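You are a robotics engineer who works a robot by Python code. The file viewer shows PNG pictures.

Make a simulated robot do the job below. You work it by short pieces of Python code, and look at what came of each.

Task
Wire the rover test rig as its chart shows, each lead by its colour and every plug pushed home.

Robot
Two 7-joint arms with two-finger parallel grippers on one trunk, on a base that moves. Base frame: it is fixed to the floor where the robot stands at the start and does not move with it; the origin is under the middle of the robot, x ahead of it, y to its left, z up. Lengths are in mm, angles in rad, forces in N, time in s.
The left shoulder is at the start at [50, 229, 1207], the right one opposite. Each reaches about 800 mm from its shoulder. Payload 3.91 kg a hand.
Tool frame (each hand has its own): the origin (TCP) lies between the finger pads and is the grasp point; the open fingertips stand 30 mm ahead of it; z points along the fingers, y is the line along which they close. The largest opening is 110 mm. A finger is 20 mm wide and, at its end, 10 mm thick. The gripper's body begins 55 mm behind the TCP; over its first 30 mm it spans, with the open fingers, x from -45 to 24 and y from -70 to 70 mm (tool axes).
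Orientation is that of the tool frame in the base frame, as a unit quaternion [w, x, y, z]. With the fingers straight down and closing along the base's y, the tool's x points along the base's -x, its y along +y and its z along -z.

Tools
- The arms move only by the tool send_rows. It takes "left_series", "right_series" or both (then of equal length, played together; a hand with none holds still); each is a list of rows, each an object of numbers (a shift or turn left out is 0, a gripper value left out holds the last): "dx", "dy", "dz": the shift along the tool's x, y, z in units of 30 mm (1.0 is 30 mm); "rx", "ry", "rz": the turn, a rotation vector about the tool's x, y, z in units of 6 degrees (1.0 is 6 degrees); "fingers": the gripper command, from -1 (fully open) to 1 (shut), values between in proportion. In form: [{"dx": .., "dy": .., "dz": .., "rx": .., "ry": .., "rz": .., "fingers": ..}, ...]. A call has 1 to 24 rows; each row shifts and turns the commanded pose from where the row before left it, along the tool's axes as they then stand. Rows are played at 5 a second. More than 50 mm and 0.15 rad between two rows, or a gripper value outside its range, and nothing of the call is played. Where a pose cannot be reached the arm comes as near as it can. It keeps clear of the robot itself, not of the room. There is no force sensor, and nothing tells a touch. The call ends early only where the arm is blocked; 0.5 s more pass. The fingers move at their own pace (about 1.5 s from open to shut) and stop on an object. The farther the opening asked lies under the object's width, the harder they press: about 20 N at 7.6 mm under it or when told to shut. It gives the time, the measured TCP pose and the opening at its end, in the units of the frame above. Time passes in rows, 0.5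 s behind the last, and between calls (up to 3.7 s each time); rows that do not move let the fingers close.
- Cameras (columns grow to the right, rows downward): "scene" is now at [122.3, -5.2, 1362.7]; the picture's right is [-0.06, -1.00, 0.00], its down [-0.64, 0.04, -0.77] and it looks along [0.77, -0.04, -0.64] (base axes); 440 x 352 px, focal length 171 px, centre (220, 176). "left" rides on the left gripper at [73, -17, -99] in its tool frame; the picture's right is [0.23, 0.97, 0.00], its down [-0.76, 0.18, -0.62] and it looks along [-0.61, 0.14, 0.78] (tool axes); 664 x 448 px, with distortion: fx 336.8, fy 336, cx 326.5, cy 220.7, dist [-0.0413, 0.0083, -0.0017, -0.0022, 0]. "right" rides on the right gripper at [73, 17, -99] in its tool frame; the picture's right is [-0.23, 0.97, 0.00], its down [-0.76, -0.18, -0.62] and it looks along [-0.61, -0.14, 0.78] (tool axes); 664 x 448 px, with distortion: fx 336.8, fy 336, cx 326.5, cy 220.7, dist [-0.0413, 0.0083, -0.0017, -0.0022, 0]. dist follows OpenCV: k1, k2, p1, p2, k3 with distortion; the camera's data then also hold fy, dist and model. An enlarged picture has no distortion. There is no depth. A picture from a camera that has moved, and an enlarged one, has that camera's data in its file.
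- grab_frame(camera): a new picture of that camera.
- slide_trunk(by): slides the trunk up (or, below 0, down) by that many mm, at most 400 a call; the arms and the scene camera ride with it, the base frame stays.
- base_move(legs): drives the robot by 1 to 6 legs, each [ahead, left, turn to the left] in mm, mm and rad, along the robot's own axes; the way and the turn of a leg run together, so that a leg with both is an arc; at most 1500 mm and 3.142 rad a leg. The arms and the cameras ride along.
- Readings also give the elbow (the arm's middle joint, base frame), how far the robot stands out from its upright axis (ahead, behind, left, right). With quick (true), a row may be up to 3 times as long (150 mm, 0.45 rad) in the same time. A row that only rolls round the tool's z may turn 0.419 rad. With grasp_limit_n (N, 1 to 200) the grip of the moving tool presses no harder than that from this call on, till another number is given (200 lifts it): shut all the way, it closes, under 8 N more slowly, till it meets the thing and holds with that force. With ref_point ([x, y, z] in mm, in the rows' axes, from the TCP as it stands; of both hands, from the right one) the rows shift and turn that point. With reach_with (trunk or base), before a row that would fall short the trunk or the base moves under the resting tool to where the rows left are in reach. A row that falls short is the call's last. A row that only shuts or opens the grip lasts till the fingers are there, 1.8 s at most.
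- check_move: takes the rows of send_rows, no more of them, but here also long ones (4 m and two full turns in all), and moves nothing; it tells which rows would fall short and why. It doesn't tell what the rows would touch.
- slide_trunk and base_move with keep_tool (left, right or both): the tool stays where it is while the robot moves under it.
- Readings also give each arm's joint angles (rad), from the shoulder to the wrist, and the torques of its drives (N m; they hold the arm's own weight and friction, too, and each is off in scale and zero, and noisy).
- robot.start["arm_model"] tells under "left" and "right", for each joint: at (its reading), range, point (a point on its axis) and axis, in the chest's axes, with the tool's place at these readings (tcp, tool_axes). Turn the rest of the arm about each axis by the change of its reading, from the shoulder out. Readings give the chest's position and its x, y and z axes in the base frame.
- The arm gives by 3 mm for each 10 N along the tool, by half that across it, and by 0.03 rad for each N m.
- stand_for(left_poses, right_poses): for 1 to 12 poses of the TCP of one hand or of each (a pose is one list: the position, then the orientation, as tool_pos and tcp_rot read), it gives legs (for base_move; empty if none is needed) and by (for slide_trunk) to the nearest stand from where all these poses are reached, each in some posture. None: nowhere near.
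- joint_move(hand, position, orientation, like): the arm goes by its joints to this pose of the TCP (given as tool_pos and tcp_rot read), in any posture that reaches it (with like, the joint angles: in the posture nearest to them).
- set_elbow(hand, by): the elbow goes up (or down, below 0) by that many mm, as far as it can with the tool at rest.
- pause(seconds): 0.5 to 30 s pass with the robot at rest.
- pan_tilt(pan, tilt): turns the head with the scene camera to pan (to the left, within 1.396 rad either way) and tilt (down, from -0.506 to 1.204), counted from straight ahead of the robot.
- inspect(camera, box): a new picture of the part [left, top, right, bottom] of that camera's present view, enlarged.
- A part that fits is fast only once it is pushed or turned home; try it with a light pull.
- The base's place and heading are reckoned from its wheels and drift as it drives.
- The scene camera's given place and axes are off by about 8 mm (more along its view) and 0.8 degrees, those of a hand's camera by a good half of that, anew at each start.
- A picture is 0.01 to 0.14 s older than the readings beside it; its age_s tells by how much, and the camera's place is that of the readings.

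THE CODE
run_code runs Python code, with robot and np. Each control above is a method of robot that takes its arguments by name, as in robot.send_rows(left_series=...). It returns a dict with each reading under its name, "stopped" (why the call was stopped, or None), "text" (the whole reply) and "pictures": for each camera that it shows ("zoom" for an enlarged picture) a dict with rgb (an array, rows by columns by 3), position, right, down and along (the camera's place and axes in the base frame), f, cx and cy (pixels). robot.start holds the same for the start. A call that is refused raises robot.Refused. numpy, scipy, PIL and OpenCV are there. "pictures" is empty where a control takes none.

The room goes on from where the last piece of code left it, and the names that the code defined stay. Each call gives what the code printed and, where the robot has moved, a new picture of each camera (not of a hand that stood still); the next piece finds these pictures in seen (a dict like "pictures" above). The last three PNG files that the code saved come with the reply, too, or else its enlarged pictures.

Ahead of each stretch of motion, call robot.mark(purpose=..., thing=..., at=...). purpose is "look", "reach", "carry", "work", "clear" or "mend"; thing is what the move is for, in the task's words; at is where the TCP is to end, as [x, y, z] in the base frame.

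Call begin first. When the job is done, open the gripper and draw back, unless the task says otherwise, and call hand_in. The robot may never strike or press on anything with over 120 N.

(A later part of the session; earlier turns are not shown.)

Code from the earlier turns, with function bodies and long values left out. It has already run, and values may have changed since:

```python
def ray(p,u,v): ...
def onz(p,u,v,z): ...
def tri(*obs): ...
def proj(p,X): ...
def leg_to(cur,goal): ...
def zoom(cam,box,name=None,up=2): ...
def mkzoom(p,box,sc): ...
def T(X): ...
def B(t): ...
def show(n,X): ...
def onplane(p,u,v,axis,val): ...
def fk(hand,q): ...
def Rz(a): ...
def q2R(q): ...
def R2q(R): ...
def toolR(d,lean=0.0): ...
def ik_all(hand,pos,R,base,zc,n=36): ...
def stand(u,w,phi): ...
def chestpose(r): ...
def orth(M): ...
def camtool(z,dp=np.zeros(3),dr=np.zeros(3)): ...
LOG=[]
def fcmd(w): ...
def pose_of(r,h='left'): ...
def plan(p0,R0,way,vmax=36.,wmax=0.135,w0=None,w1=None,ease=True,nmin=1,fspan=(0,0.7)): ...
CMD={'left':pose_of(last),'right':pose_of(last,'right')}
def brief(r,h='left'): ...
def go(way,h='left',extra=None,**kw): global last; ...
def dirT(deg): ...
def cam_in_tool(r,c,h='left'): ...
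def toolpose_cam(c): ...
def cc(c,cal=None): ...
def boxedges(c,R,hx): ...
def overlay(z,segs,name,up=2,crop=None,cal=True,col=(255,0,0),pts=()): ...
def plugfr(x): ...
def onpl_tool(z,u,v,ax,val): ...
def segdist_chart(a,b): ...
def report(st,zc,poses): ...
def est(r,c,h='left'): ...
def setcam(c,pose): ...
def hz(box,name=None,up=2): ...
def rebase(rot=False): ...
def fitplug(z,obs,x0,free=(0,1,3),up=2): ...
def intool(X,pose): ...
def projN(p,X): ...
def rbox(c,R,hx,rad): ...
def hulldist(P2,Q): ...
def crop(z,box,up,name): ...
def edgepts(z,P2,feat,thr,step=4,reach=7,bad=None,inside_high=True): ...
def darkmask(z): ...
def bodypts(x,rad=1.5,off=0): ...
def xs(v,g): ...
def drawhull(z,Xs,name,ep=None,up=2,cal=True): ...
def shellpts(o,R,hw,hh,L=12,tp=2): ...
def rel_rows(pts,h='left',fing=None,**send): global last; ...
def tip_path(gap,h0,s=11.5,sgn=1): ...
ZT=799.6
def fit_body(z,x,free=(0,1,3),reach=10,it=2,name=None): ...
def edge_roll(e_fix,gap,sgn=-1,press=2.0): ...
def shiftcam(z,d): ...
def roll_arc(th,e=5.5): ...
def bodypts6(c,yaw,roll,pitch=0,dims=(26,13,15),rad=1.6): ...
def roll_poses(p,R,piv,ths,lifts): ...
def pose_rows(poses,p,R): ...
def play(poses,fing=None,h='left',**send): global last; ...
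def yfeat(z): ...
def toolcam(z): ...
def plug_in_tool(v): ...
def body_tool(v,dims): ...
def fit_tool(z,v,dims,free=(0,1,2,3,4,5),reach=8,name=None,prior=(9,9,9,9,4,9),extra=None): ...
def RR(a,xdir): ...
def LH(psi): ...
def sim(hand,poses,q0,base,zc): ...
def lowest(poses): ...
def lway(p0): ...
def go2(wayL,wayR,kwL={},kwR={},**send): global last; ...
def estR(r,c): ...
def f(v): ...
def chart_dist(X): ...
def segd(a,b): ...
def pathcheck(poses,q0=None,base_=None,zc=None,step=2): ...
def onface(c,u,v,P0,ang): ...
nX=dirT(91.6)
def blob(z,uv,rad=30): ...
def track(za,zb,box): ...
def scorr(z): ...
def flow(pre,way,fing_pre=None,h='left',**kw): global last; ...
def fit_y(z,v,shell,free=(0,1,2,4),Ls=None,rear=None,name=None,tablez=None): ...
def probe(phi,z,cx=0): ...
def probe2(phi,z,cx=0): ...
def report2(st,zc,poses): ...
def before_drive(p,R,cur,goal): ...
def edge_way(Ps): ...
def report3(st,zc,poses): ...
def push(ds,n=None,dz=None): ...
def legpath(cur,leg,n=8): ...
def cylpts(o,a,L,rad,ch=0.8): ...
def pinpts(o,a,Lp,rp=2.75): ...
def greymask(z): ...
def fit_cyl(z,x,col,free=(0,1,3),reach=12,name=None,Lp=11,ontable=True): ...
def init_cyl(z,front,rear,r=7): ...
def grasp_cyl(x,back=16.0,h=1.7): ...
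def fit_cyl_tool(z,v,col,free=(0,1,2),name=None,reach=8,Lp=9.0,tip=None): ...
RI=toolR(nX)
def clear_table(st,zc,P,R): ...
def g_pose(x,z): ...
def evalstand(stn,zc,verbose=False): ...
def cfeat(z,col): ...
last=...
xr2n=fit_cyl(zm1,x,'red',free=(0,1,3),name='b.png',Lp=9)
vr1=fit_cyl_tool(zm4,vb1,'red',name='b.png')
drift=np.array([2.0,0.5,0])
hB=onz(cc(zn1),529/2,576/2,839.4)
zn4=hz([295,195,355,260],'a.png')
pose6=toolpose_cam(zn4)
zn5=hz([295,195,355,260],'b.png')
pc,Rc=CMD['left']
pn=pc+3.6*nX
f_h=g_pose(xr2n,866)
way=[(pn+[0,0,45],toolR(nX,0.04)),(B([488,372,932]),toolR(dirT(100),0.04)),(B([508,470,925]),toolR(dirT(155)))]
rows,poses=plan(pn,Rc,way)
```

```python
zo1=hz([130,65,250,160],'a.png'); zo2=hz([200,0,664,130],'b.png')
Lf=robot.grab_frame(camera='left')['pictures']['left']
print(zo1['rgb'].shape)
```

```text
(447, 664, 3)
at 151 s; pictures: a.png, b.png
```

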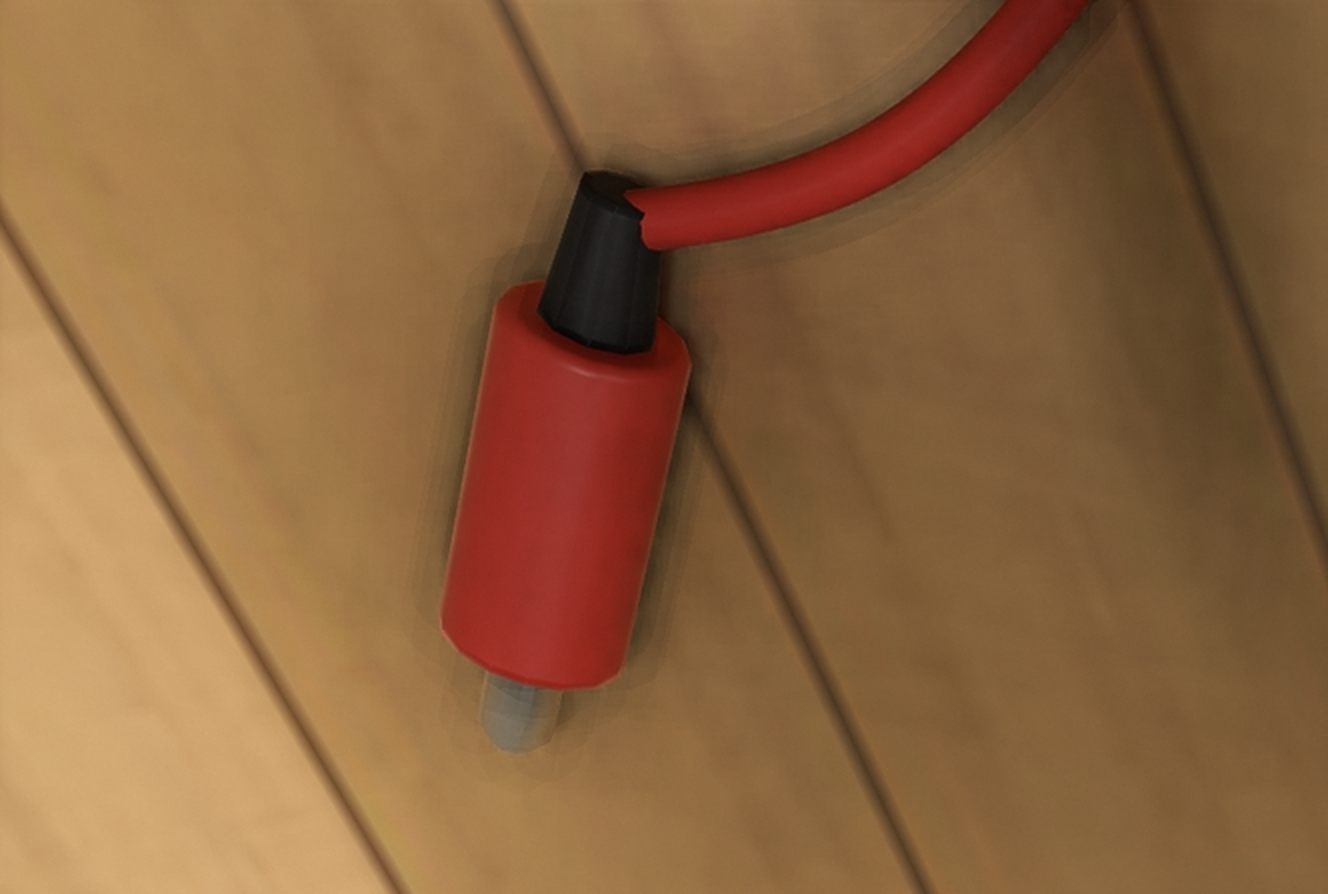

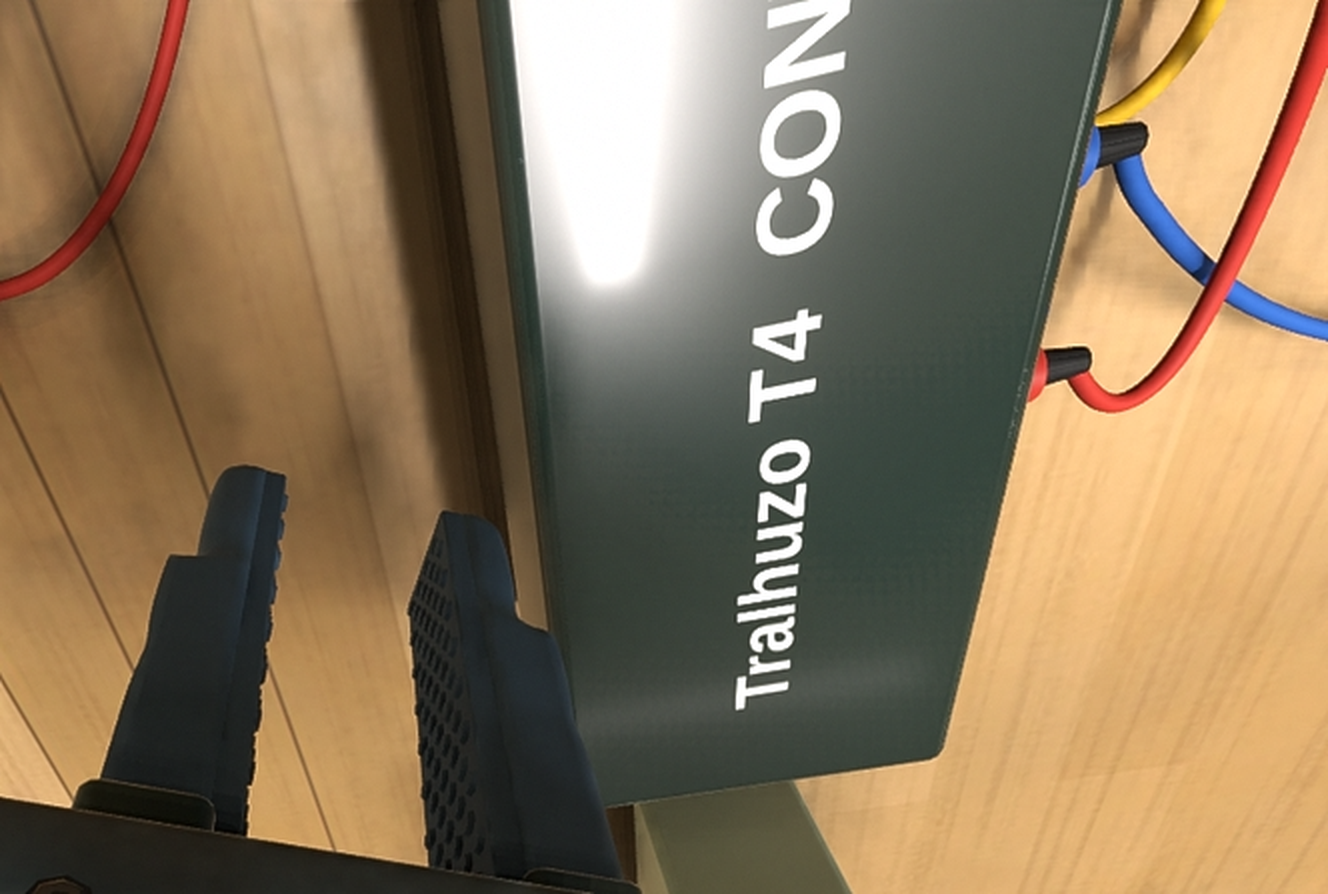

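```python
x=init_cyl(zo1,(532,645),(594,325),r=6.48); x[5]=26.7; print(np.round(x,1))
xr2b=fit_cyl(zo1,x,'red',free=(0,1,3),name='a.png',Lp=9)
f_h=g_pose(xr2b,866); f_g=g_pose(xr2b,831.3)
way=[(B([520,520,905]),toolR(dirT(0.3*155+0.7*(xr2b[3]%360)))),f_h]
rows,poses=plan(*CMD['left'],way+[f_g]); pathcheck(poses); print(robot.check_move(left_series=rows)['text'])
c=cc(zo2); print([T(onz(c,u/2,v/2,ZT+3)).round() for u,v in [(0,288),(100,210),(178,0)]],[T(onz(c,u/2,v/2,zz_)).round() for u,v,zz_ in [(1110,402,840),(1210,300,842),(1328,10,855)]])
```

```text
[512.5 575.8 806.1 143.8   0.   26.7   6.5]
[512.39 575.86 806.08 143.3    0.    26.7    6.48] 161 res 1.51 tool [-41.99 -98.13 116.76] [-0.979 -0.204 -0.   ]
0 [512. 484. 921.] hand 186 low 91 wrist 252 fore 198 upper 216 elb [ 331.  249. 1159.] [ 1.   1.6 -1.2  1.3  1.7 -1.4  1.8]
2 [523. 539. 894.] hand 244 low 65 wrist 302 fore 170 upper 164 elb [ 392.  272. 1124.] [ 1.1  1.4 -1.2  0.9  1.6 -1.4  1.5]
4 [525. 566. 848.] hand 271 low 18 wrist 329 fore 108 upper 102 elb [ 460.  278. 1095.] [ 1.1  1.1 -1.2  0.4  1.5 -1.4  1.2]
5 [525. 566. 831.] hand 268 low 2 wrist 331 fore 92 upper 87 elb [ 475.  277. 1086.] [ 1.1  1.1 -1.2  0.3  1.5 -1.4  1.2]
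left hand would fall short: row 6 (row 6: the arm is stretched; short by 6.0 mm and 0.0 rad; another posture of the arm reaches the last pose; with reach_with the robot looks for a place from which the rows are in reach)
[array([539., 547., 803.]), array([550., 518., 803.]), array([583., 489., 803.])] [array([481., 314., 840.]), array([500., 303., 842.]), array([549., 312., 855.])]
at 151 s; pictures: scene, a.png
```

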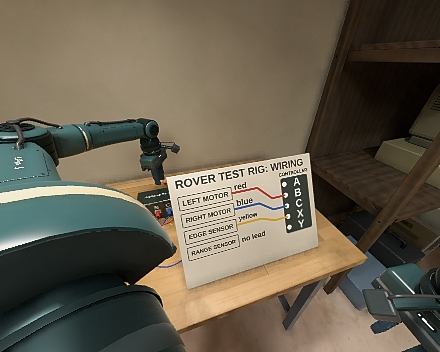

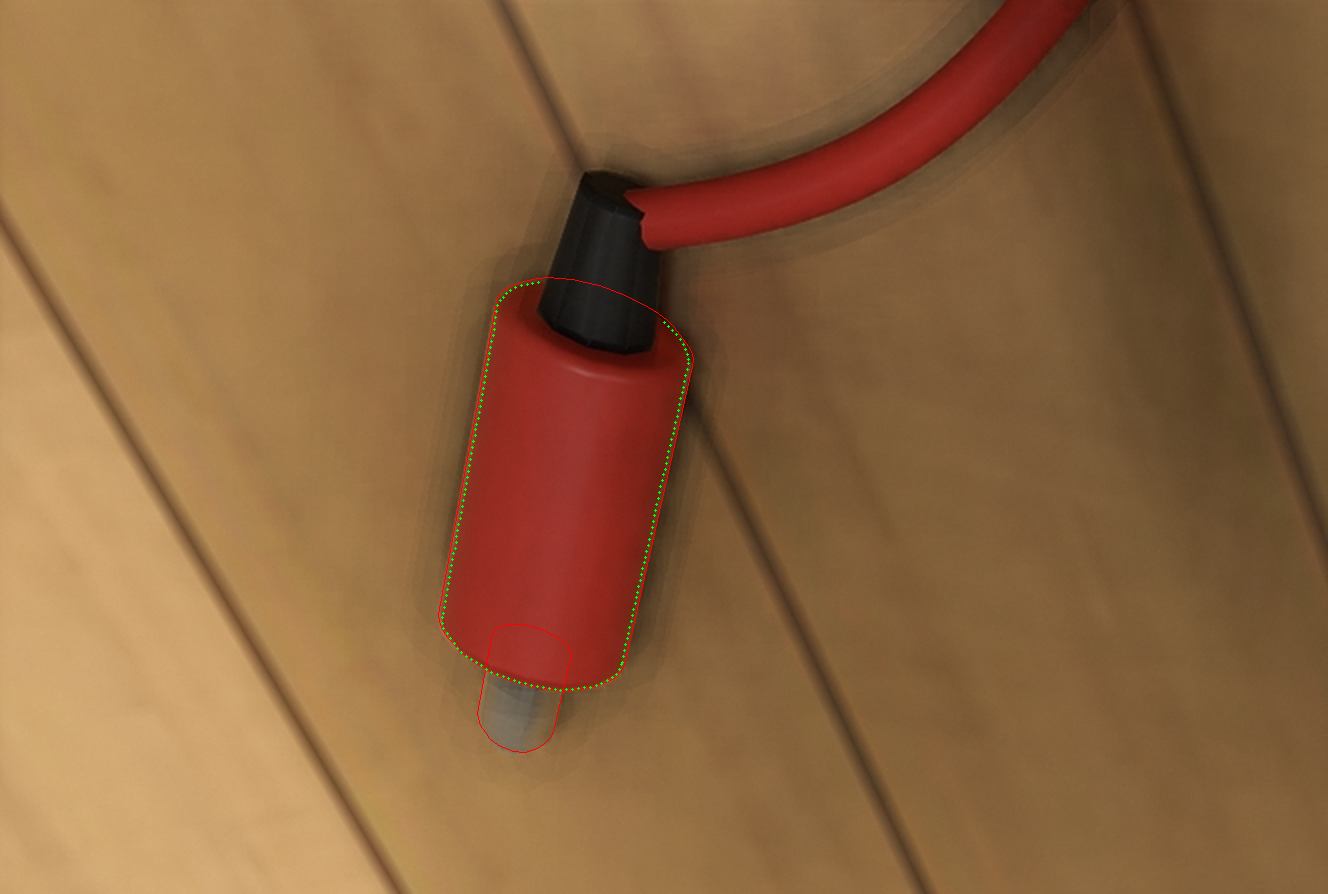

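```python
way=[(f_h[0]+[0,0,60],f_h[1])]
rows,poses=plan(*CMD['left'],way); print(robot.check_move(left_series=rows)['text'])
Q=sim('left',poses,last['left_joint angles'],last['robot x, y, heading'],last['chest position'][2])
pathcheck([f_h,f_g],q0=list(Q[-1]),zc=last['chest position'][2]-60,step=1)
robot.mark(purpose='reach',thing='second red plug',at=[float(v) for v in f_h[0]])
r=flow([],way,w1=26)
if r and not r['stopped']:
    r=robot.slide_trunk(by=-60); last=r; LOG.append(r); rebase(rot=True); brief(r)
    zp1=hz([235,85,415,225],'a.png')
    xr2c=fit_cyl(zp1,xr2b,'red',free=(0,1,3),name='a.png',Lp=9,reach=25)
```

```text
every row is in reach
0 [525. 566. 866.] hand 276 low 36 wrist 328 fore 131 upper 118 elb [ 433.  280. 1065.] [ 1.2  1.3 -1.1  0.6  1.4 -1.6  1.3]
1 [525. 566. 831.] hand 268 low 2 wrist 331 fore 125 upper 112 elb [ 440.  280. 1052.] [ 1.2  1.2 -1.1  0.5  1.5 -1.5  1.3]
t 152.4 stopped None | tcp T [527.3 564.8 925.6] cmd [525.2 566.3 926. ] rot err [-0.002 -0.004  0.003] w 25.9
  q [1.208, 1.251, -1.07, 0.565, 1.386, -1.559, 1.297] tq [7.97, 5.06, 2.37, 2.52, 0.14, 0.15, -0.06] elbow [ 437.  276. 1123.] chest z 1153.1
t 153.8 stopped None | tcp T [527.  566.5 865.9] cmd [526.4 566.5 865.6] rot err [-0.     0.     0.001] w 25.9
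  q [1.236, 1.253, -1.127, 0.56, 1.414, -1.546, 1.295] tq [7.93, 5.36, 2.51, 2.49, 0.17, 0.18, -0.04] elbow [ 438.  280. 1063.] chest z 1093.9
[512.98 576.01 806.08 143.44   0.    26.7    6.48] 135 res 1.65 tool [-16.66   0.57  59.47] [-1.     0.    -0.003]
at 154 s; pictures: scene, right, left, a.png
```

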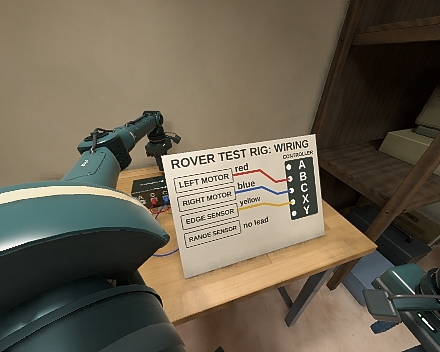

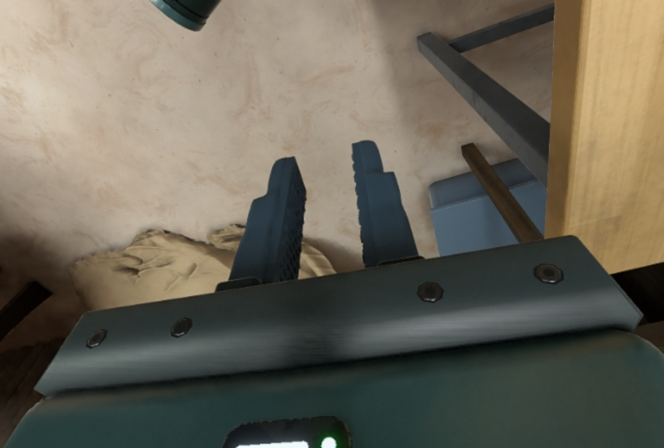

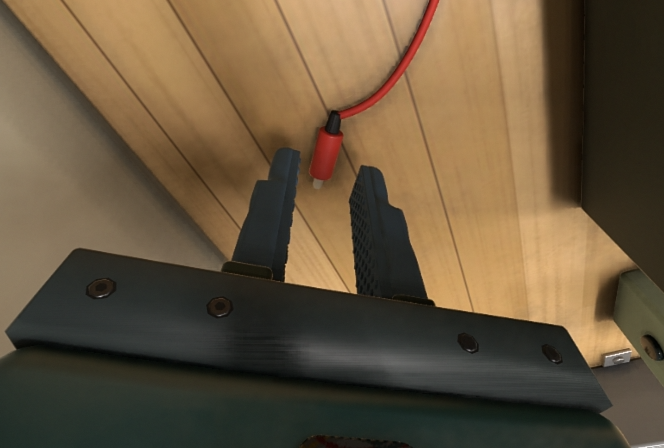

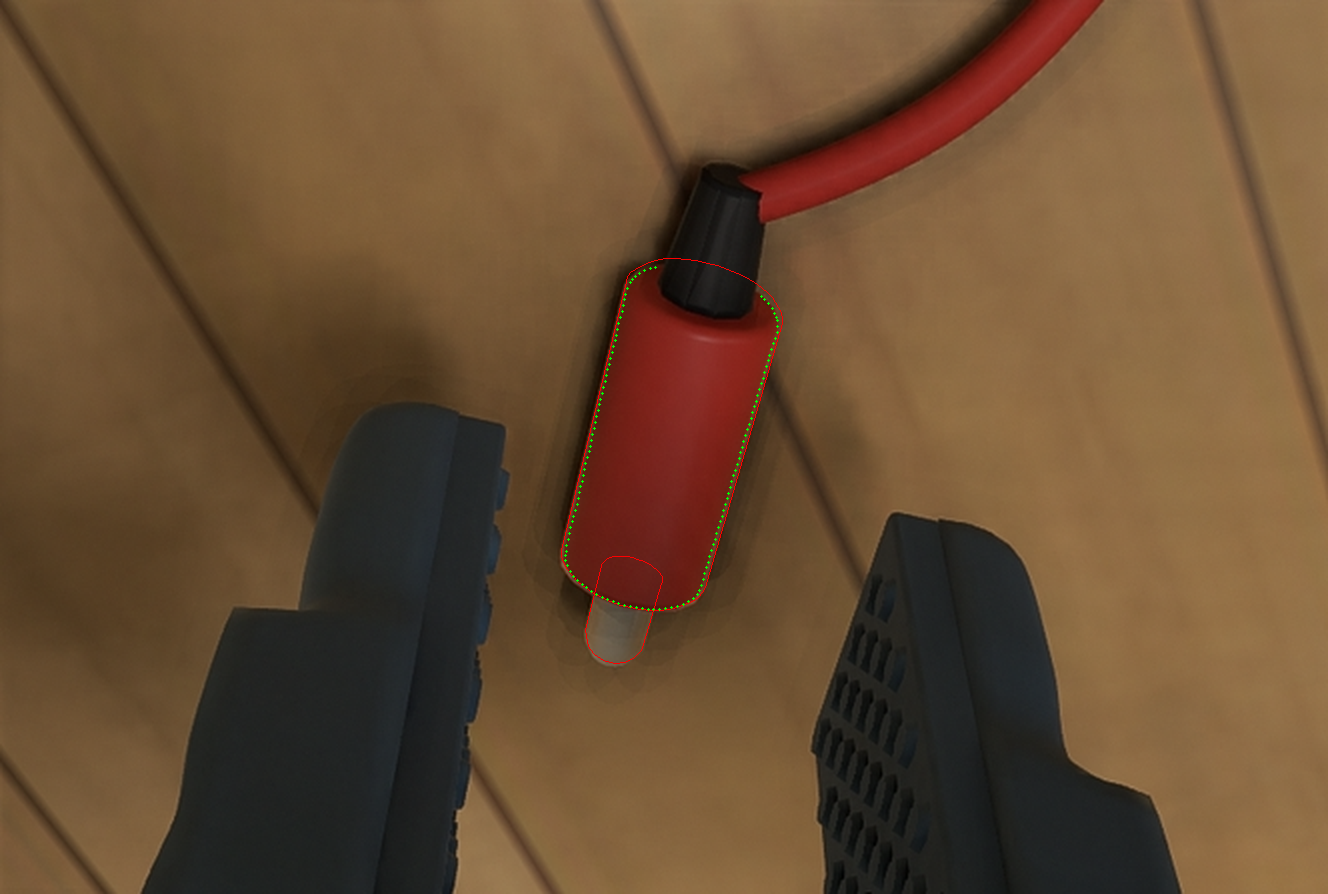

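```python
f_g=g_pose(xr2c,831.5)
rows,poses=plan(*CMD['left'],[f_g],vmax=16); chk=robot.check_move(left_series=rows)['text']; print(chk)
if 'every row' in chk:
    robot.mark(purpose='reach',thing='second red plug',at=[float(v) for v in f_g[0]])
    r=grasp_cyl(xr2c,h=1.9)
    zp2=hz([250,130,400,280],'a.png')
    posem=toolpose_cam(zp2); print(intool(B(xr2c[:3]),posem).round(2))
    vr2=fit_cyl_tool(zp2,vr1,'red',name='a.png')
```

```text
every row is in reach
t 155.0 stopped None | tcp T [525.4 567.4 830.6] cmd [525.8 566.5 831.5] rot err [ 0.005  0.004 -0.001] w 25.9
  q [1.155, 1.21, -1.117, 0.492, 1.442, -1.473, 1.267] tq [8.9, 5.87, 1.88, 1.84, -0.01, 0.18, -0.12] elbow [ 449.  279. 1054.] chest z 1094.0
t 155.7 stopped None | tcp T [525.6 567.7 830.9] cmd [525.8 566.5 831.5] rot err [-0.002  0.01   0.001] w 11.9
  q [1.173, 1.19, -1.121, 0.456, 1.433, -1.482, 1.248] tq [7.87, 6.45, 1.88, 2.18, 0.04, 0.09, -0.04] elbow [ 454.  279. 1052.] chest z 1094.0
[-15.64   1.46  24.13]
in tool [-17.38   0.05  26.67   0.     0.     0.  ] 66 res 0.67 tip [-26.38   0.05  26.67]
at 156 s; pictures: scene, left, a.png
```

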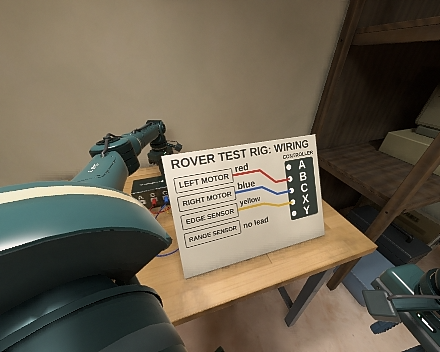

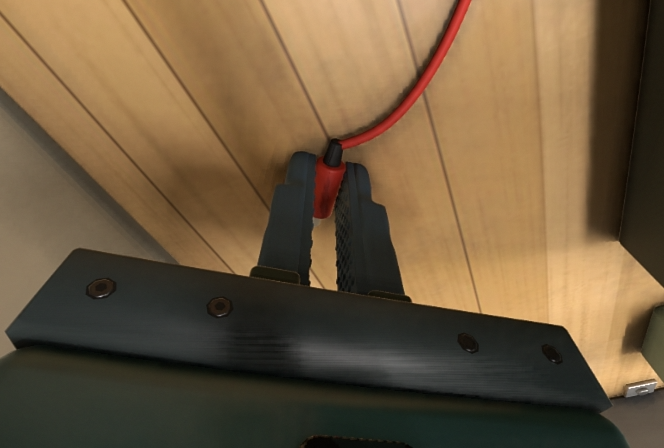

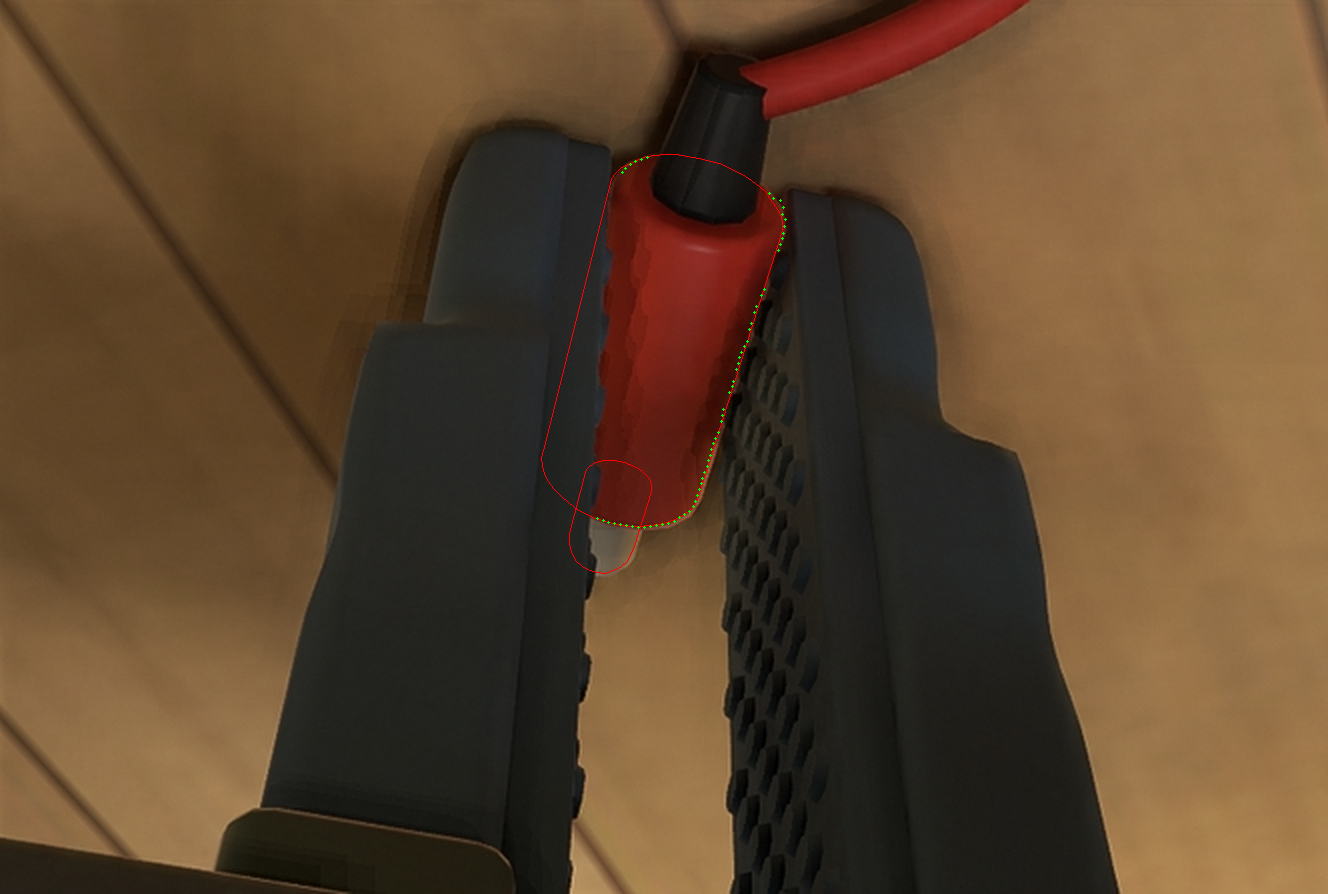

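```python
tipr2=np.array([-25.1,-0.1,24.6])
LM=B(np.array([166.2,349.0,839.4])+drift); preL=LM-RI@tipr2-10*nX
p0,R0=CMD['left']
for dz in (120,150):
    pu=p0+[0,0,dz]
    way=[(B([500,410,955]),toolR(dirT(108))),(B([350,335,935]),toolR(dirT(96))),(B([200,308,905]),RI),(preL+[0,0,5],RI)]
    rows,poses=plan(pu,R0,way); print(dz,len(rows)); pathcheck(poses,zc=last['chest position'][2]+dz)
```

```text
120 16
0 [529. 545. 953.] hand 238 low 123 wrist 315 fore 187 upper 184 elb [ 404.  274. 1179.] [ 1.1  1.3 -1.1  0.8  1.5 -1.5  1.4]
2 [526. 465. 955.] hand 138 low 125 wrist 240 fore 206 upper 247 elb [ 331.  249. 1219.] [ 1.   1.6 -1.2  1.4  1.7 -1.3  1.4]
4 [502. 412. 955.] hand 71 low 125 wrist 196 fore 191 upper 278 elb [ 293.  223. 1251.] [ 0.9  1.8 -1.3  1.6  1.7 -1.2  1.2]
6 [450. 378. 950.] hand 65 low 121 wrist 189 fore 189 upper 299 elb [ 261.  190. 1280.] [ 0.9  2.  -1.4  1.8  1.7 -1.1  1.1]
8 [379. 345. 940.] hand 123 low 110 wrist 217 fore 217 upper 312 elb [ 233.  148. 1303.] [ 1.   2.2 -1.6  1.9  1.8 -0.9  0.9]
10 [308. 324. 929.] hand 197 low 100 wrist 268 fore 268 upper 315 elb [ 212.  111. 1309.] [ 1.   2.3 -1.8  1.9  1.8 -0.9  0.6]
12 [235. 311. 917.] hand 266 low 87 wrist 333 fore 333 upper 315 elb [ 196.   82. 1298.] [ 1.1  2.4 -2.   1.7  1.9 -0.9  0.3]
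14 [180. 311. 885.] hand 324 low 55 wrist 385 fore 380 upper 315 elb [ 187.   78. 1266.] [ 1.3  2.4 -2.1  1.5  1.9 -0.9  0.1]
15 [169. 314. 869.] hand 337 low 39 wrist 396 fore 387 upper 315 elb [ 186.   84. 1251.] [ 1.3  2.3 -2.2  1.5  1.9 -0.9  0. ]
150 16
0 [529. 545. 978.] hand 239 low 149 wrist 322 fore 203 upper 203 elb [ 405.  274. 1208.] [ 1.1  1.3 -1.1  0.8  1.5 -1.4  1.4]
2 [526. 465. 966.] hand 138 low 137 wrist 244 fore 215 upper 262 elb [ 335.  251. 1245.] [ 0.9  1.6 -1.2  1.3  1.7 -1.3  1.4]
4 [502. 412. 956.] hand 71 low 126 wrist 196 fore 193 upper 291 elb [ 301.  230. 1276.] [ 0.9  1.8 -1.3  1.6  1.7 -1.1  1.2]
6 [450. 378. 947.] hand 66 low 117 wrist 188 fore 188 upper 312 elb [ 273.  202. 1305.] [ 0.9  1.9 -1.5  1.8  1.7 -1.   1.1]
8 [379. 345. 939.] hand 123 low 109 wrist 216 fore 216 upper 325 elb [ 247.  166. 1331.] [ 0.9  2.1 -1.7  1.8  1.8 -0.8  0.9]
10 [308. 324. 929.] hand 197 low 100 wrist 268 fore 268 upper 329 elb [ 226.  135. 1338.] [ 1.   2.2 -1.9  1.8  1.8 -0.7  0.6]
12 [235. 311. 917.] hand 266 low 87 wrist 333 fore 333 upper 330 elb [ 205.  106. 1325.] [ 1.1  2.3 -2.   1.7  1.9 -0.7  0.3]
14 [180. 311. 885.] hand 324 low 55 wrist 385 fore 380 upper 330 elb [ 194.  100. 1289.] [ 1.3  2.3 -2.2  1.5  2.  -0.8  0. ]
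15 [169. 314. 869.] hand 337 low 39 wrist 396 fore 385 upper 329 elb [ 194.  104. 1272.] [ 1.3  2.3 -2.3  1.4  2.  -0.8 -0. ]
at 156 s; pictures: none, as the robot has not moved
```

```python
robot.mark(purpose='carry',thing='red plug to LEFT MOTOR',at=[float(v) for v in preL+[0,0,5]])
r=robot.slide_trunk(by=150); last=r; LOG.append(r); rebase(rot=True); brief(r)
if not r['stopped']:
    r=flow([],[(B([505,410,975]),toolR(dirT(103)))])
zs12=zoom('scene',[120,170,200,234],'a.png')
```

```text
t 158.5 stopped None | tcp T [527.1 567.2 979. ] cmd [526.7 567.6 979.5] rot err [0.    0.001 0.001] w 11.9
  q [1.203, 1.203, -1.192, 0.468, 1.477, -1.477, 1.255] tq [9.02, 6.53, 1.62, 1.96, -0.02, 0.0, -0.06] elbow [ 450.  278. 1201.] chest z 1241.5
t 160.3 stopped None | tcp T [505.1 411.6 975.2] cmd [505. 410. 975.] rot err [ 0.001 -0.001  0.001] w 11.9
  q [0.881, 1.806, -1.29, 1.637, 1.702, -1.171, 1.133] tq [4.09, 8.27, 4.81, 0.51, 0.11, -0.04, -0.13] elbow [ 300.  225. 1280.] chest z 1241.5
at 160 s; pictures: scene, right, left, a.png
```

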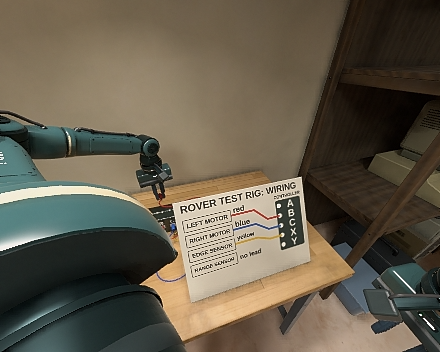

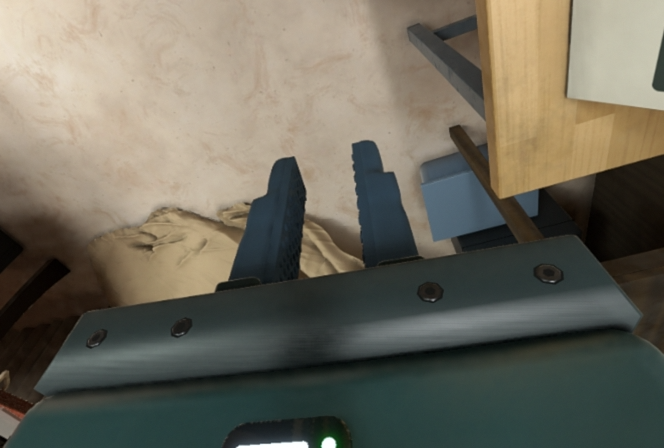

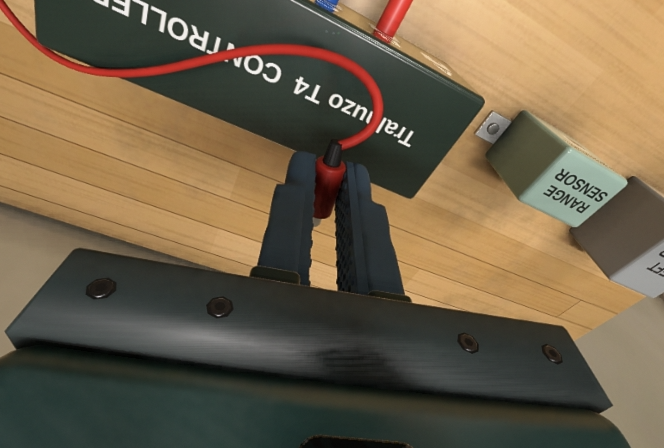

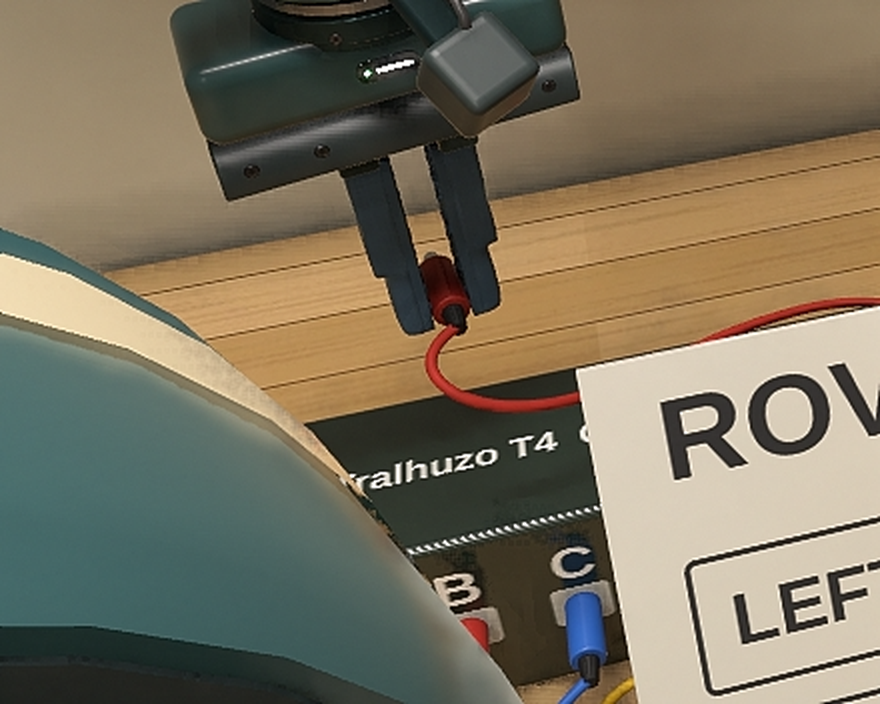

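```python
zq1=hz([0,0,200,135],'a.png'); zq2=zoom('scene',[170,180,230,228],'b.png')
Lq=hz([0,0,664,448])
def centerline(z,cols):
    f=cfeat(z,'red'); out=[]
    for u in cols:
        v=np.where(f[:,u]>0.45)[0]
        if len(v): out.append((u+.5,v.mean()+.5,len(v)))
    return out
print(centerline(zq1,range(10,660,40)))
print(centerline(zq2,range(10,440,20)))
```

```text
[(10.5, np.float64(19.5), 39), (50.5, np.float64(67.5), 37), (90.5, np.float64(111.5), 33), (130.5, np.float64(152.5), 23), (170.5, np.float64(179.0), 26), (210.5, np.float64(203.0), 24), (250.5, np.float64(220.5), 23), (290.5, np.float64(233.0), 24), (330.5, np.float64(241.0), 24), (370.5, np.float64(245.5), 25), (410.5, np.float64(247.0), 26), (450.5, np.float64(246.0), 26), (490.5, np.float64(243.5), 27), (530.5, np.float64(238.0), 28), (570.5, np.float64(231.5), 29), (610.5, np.float64(223.0), 30), (650.5, np.float64(213.5), 31)]
[(10.5, np.float64(193.5), 7), (110.5, np.float64(151.0), 4), (130.5, np.float64(144.5), 7), (150.5, np.float64(138.0), 6), (170.5, np.float64(132.5), 5), (190.5, np.float64(129.0), 6), (210.5, np.float64(128.0), 6)]
at 160 s; pictures: a.png, b.png
```

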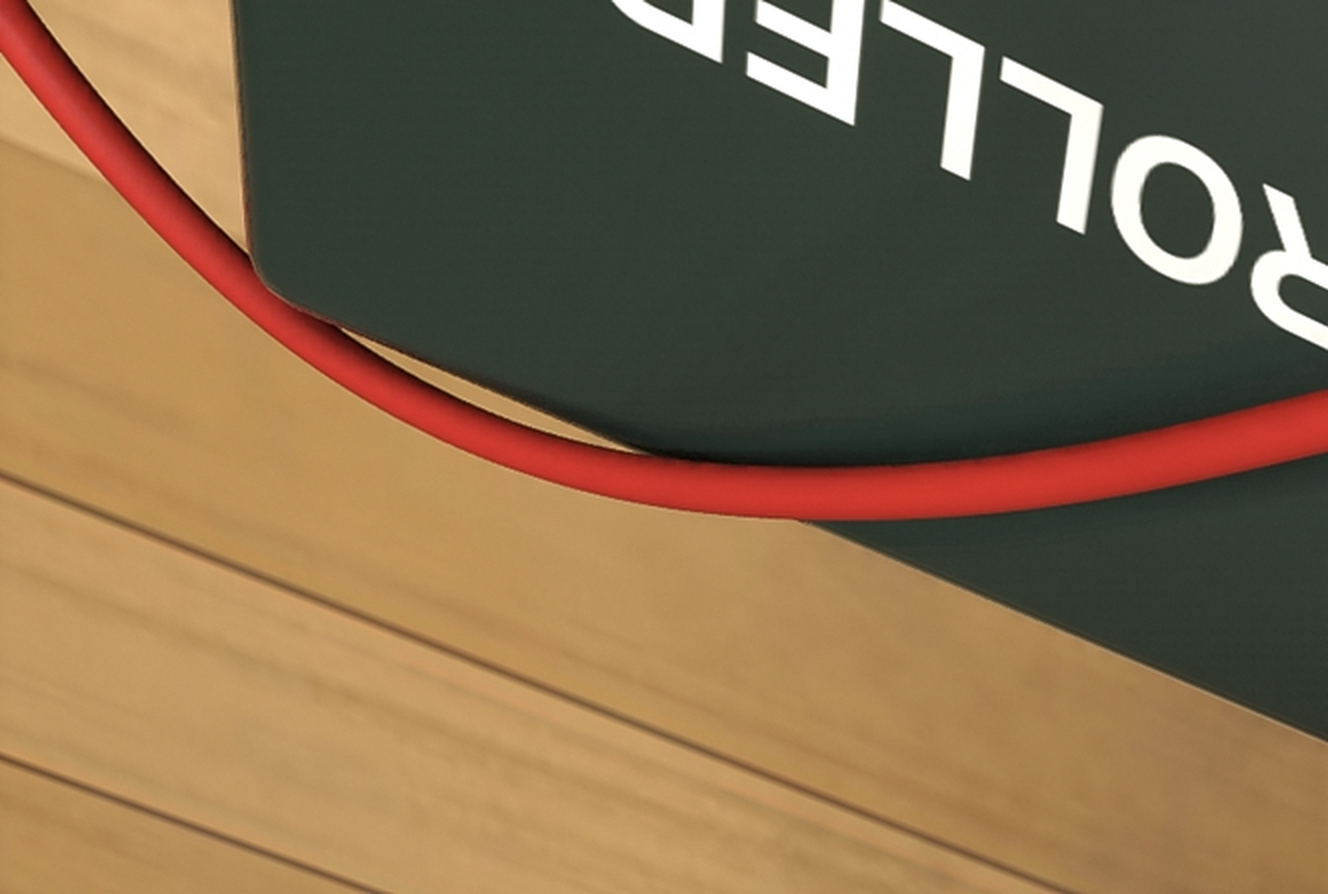

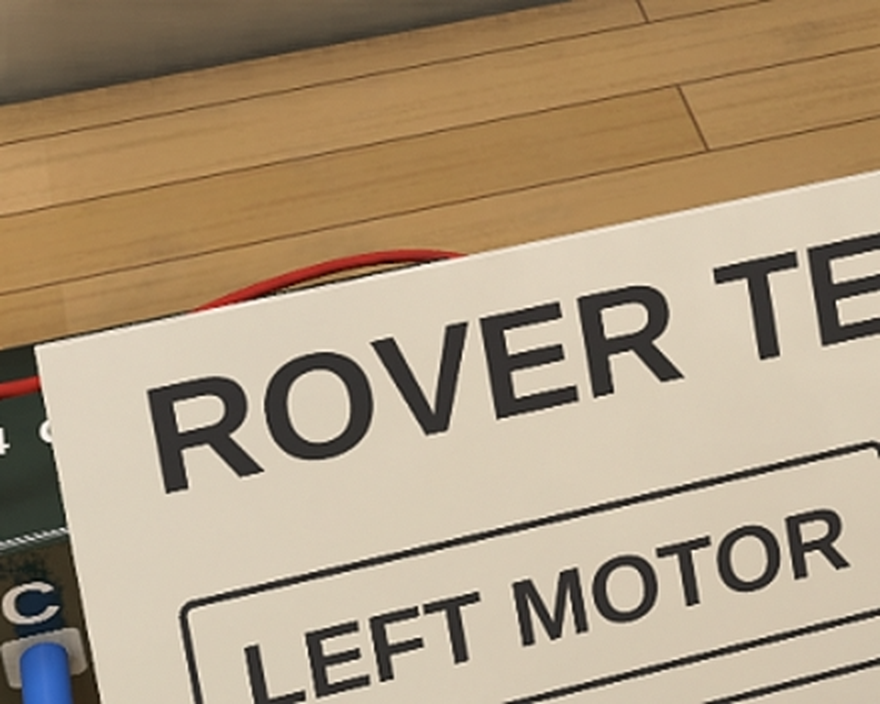

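```python
way=[(B([500,400,1060]),toolR(dirT(100))),(B([420,372,1065]),toolR(dirT(95)))]
rows,poses=plan(*CMD['left'],way,vmax=28); pathcheck(poses)
r=flow([],way,vmax=28)
zs13=zoom('scene',[120,170,200,234],'a.png')
```

```text
0 [505. 408. 993.] hand 74 low 163 wrist 210 fore 208 upper 297 elb [ 292.  222. 1284.] [ 0.9  1.8 -1.3  1.7  1.7 -1.2  1.1]
2 [ 503.  402. 1049.] hand 105 low 219 wrist 241 fore 239 upper 306 elb [ 280.  209. 1296.] [ 0.9  1.9 -1.1  1.7  1.7 -1.4  1.1]
4 [ 489.  396. 1062.] hand 114 low 233 wrist 250 fore 249 upper 312 elb [ 269.  198. 1305.] [ 1.   1.9 -1.1  1.7  1.8 -1.4  1.1]
6 [ 437.  377. 1065.] hand 126 low 235 wrist 261 fore 261 upper 324 elb [ 240.  160. 1324.] [ 1.   2.1 -1.3  1.8  1.8 -1.3  0.9]
7 [ 420.  372. 1065.] hand 134 low 235 wrist 267 fore 267 upper 326 elb [ 233.  149. 1329.] [ 1.   2.2 -1.3  1.8  1.8 -1.3  0.9]
t 162.3 stopped None | tcp T [ 419.1  374.1 1067.8] cmd [ 420.  372. 1065.] rot err [ 0.002 -0.006  0.003] w 11.9
  q [0.988, 2.169, -1.286, 1.82, 1.836, -1.29, 0.827] tq [-0.09, 7.55, 4.79, -0.52, 0.12, -0.01, -0.12] elbow [ 237.  147. 1331.] chest z 1241.5
at 163 s; pictures: scene, left, a.png
```

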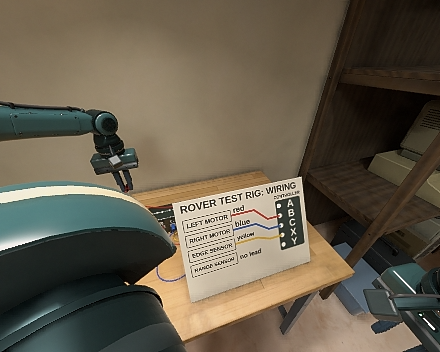

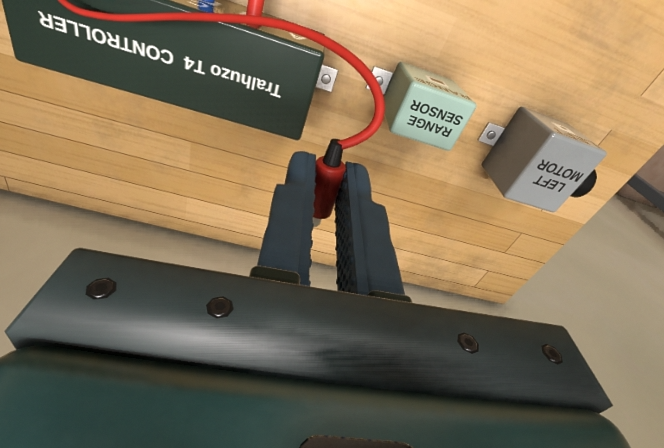

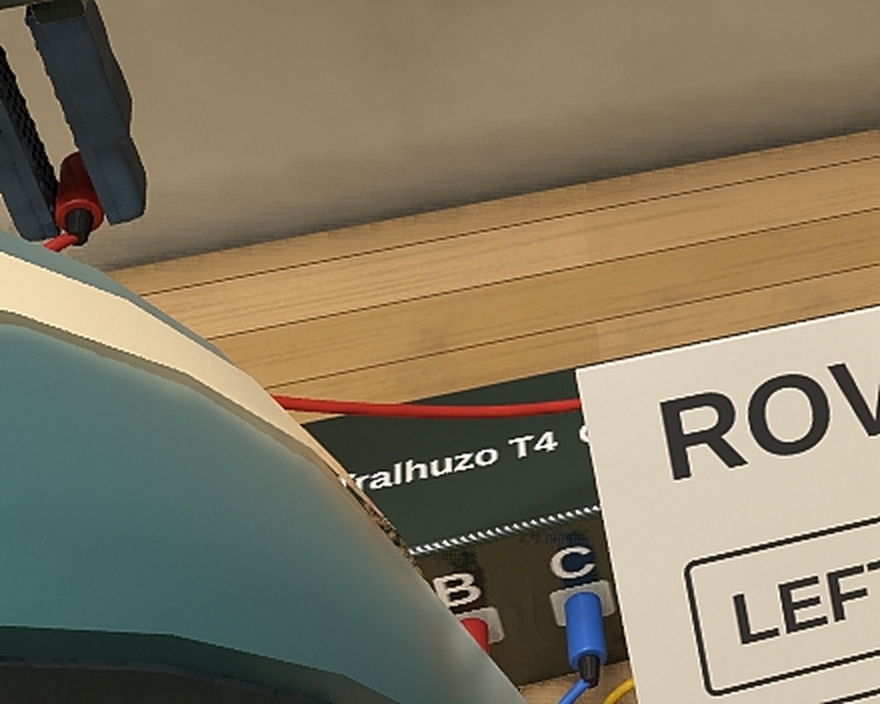

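```python
zr1=hz([520,100,610,161],'a.png')
way=[(B([330,335,1020]),RI),(B([255,315,955]),RI)]
rows,poses=plan(*CMD['left'],way+[(preL+[0,0,30],RI),(preL+[0,0,5],RI)],vmax=30); pathcheck(poses)
r=flow([],way,vmax=30)
zs14=zoom('scene',[120,180,200,244],'b.png')
```

```text
0 [ 408.  366. 1060.] hand 139 low 231 wrist 267 fore 267 upper 327 elb [ 229.  140. 1336.] [ 1.   2.2 -1.3  1.9  1.8 -1.3  0.8]
2 [ 360.  346. 1038.] hand 159 low 208 wrist 275 fore 275 upper 328 elb [ 213.  109. 1340.] [ 1.   2.3 -1.5  1.9  1.8 -1.2  0.7]
4 [ 315.  330. 1009.] hand 192 low 179 wrist 290 fore 290 upper 328 elb [ 202.   88. 1336.] [ 1.1  2.4 -1.7  1.9  1.8 -1.1  0.5]
6 [273. 319. 971.] hand 228 low 142 wrist 309 fore 309 upper 328 elb [ 194.   79. 1324.] [ 1.2  2.4 -1.8  1.8  1.8 -1.   0.4]
8 [225. 312. 938.] hand 275 low 108 wrist 346 fore 346 upper 328 elb [ 186.   72. 1304.] [ 1.2  2.4 -2.   1.7  1.8 -0.9  0.3]
10 [174. 314. 906.] hand 328 low 77 wrist 392 fore 389 upper 328 elb [ 181.   72. 1274.] [ 1.4  2.4 -2.1  1.5  1.8 -0.9  0.1]
12 [169. 314. 869.] hand 337 low 39 wrist 396 fore 387 upper 328 elb [ 183.   82. 1249.] [ 1.5  2.3 -2.2  1.4  1.8 -0.9  0.1]
t 164.6 stopped None | tcp T [252.1 315.4 955.7] cmd [255. 315. 955.] rot err [ 0.002 -0.006  0.004] w 11.9
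  q [1.171, 2.395, -1.902, 1.754, 1.803, -0.93, 0.339] tq [-4.45, 5.73, 3.8, 0.33, -0.04, 0.17, -0.04] elbow [ 196.   75. 1320.] chest z 1241.5
at 165 s; pictures: scene, left, a.png, b.png
```

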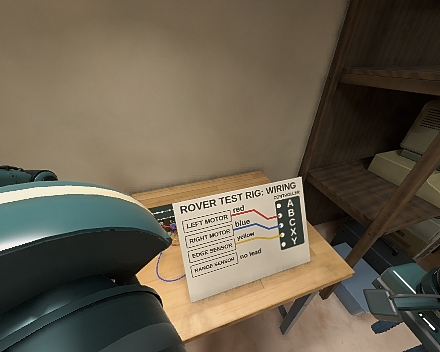

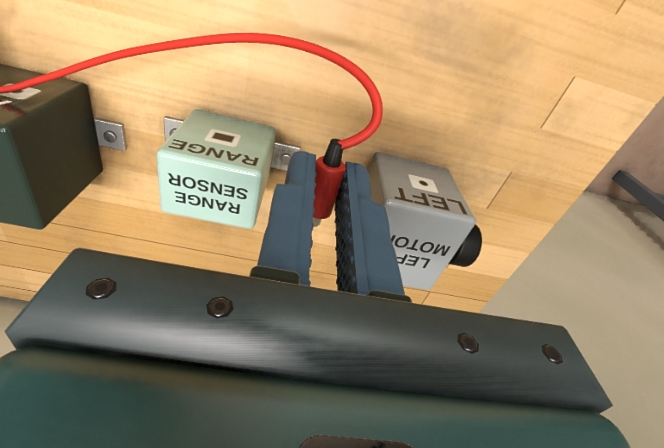

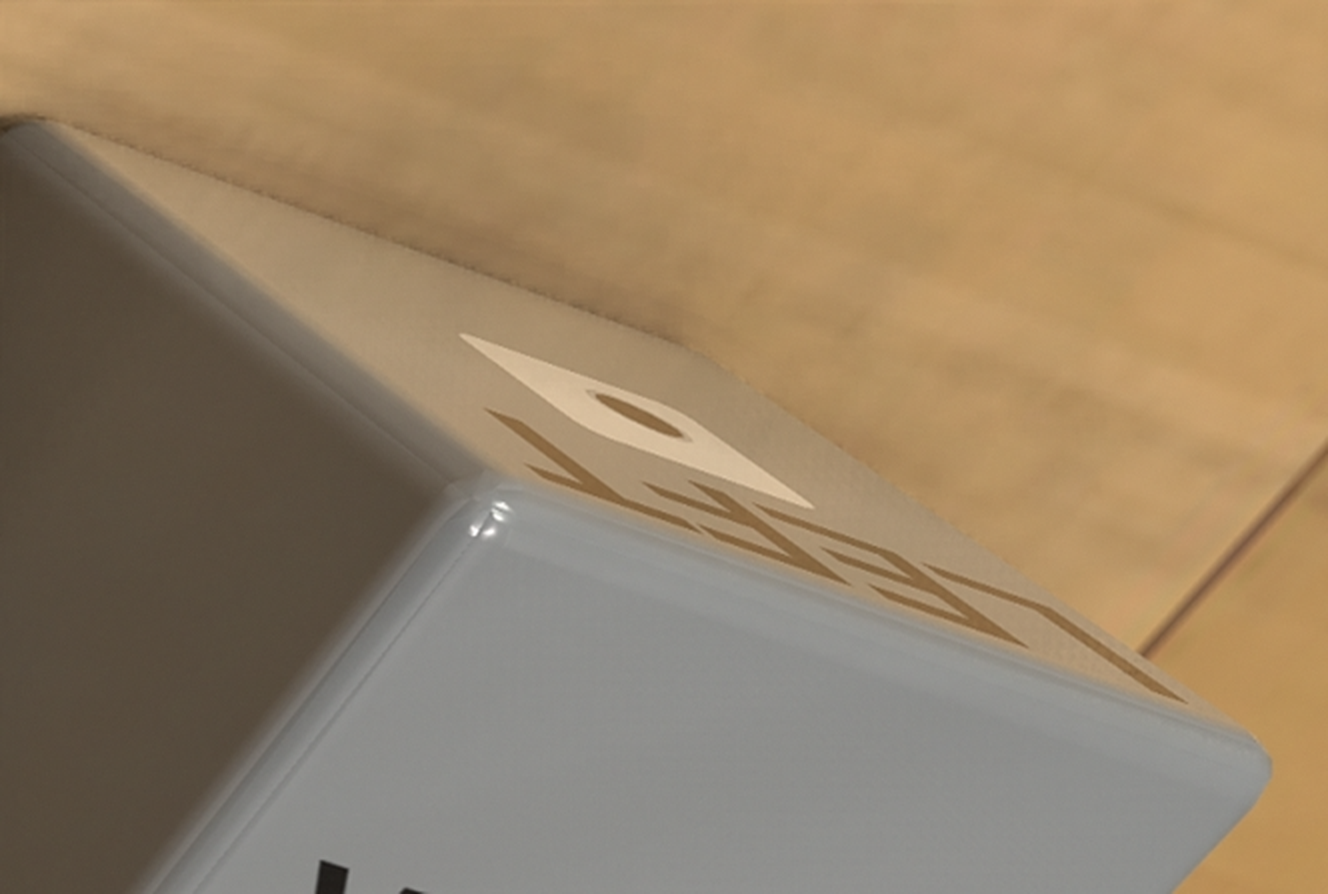

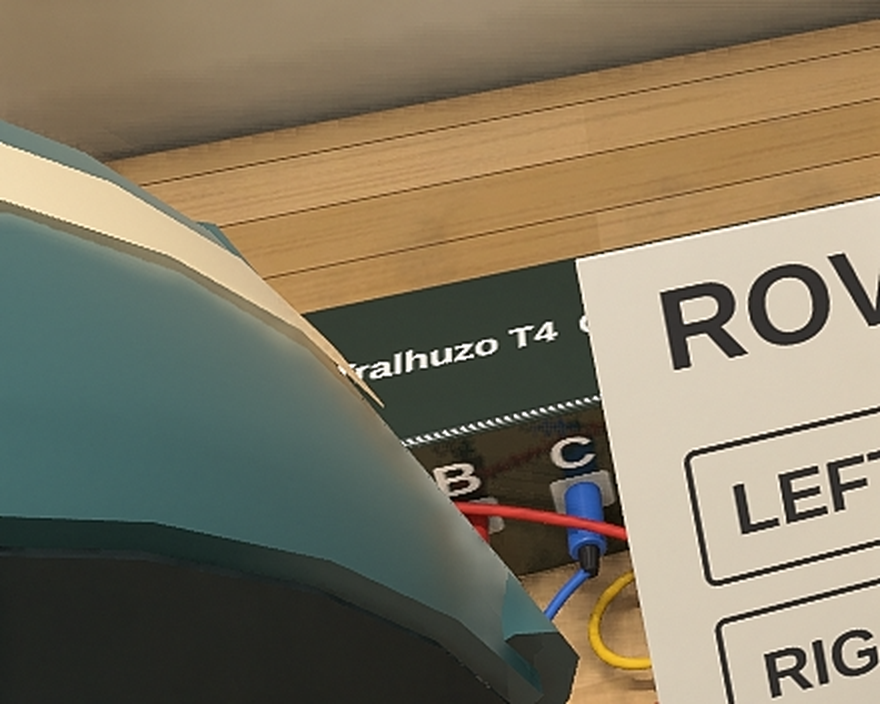

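```python
zs15=zoom('scene',[140,215,220,285],'a.png'); zr2=hz([385,150,475,215],'b.png')
```

```text
at 165 s; pictures: a.png, b.png
```

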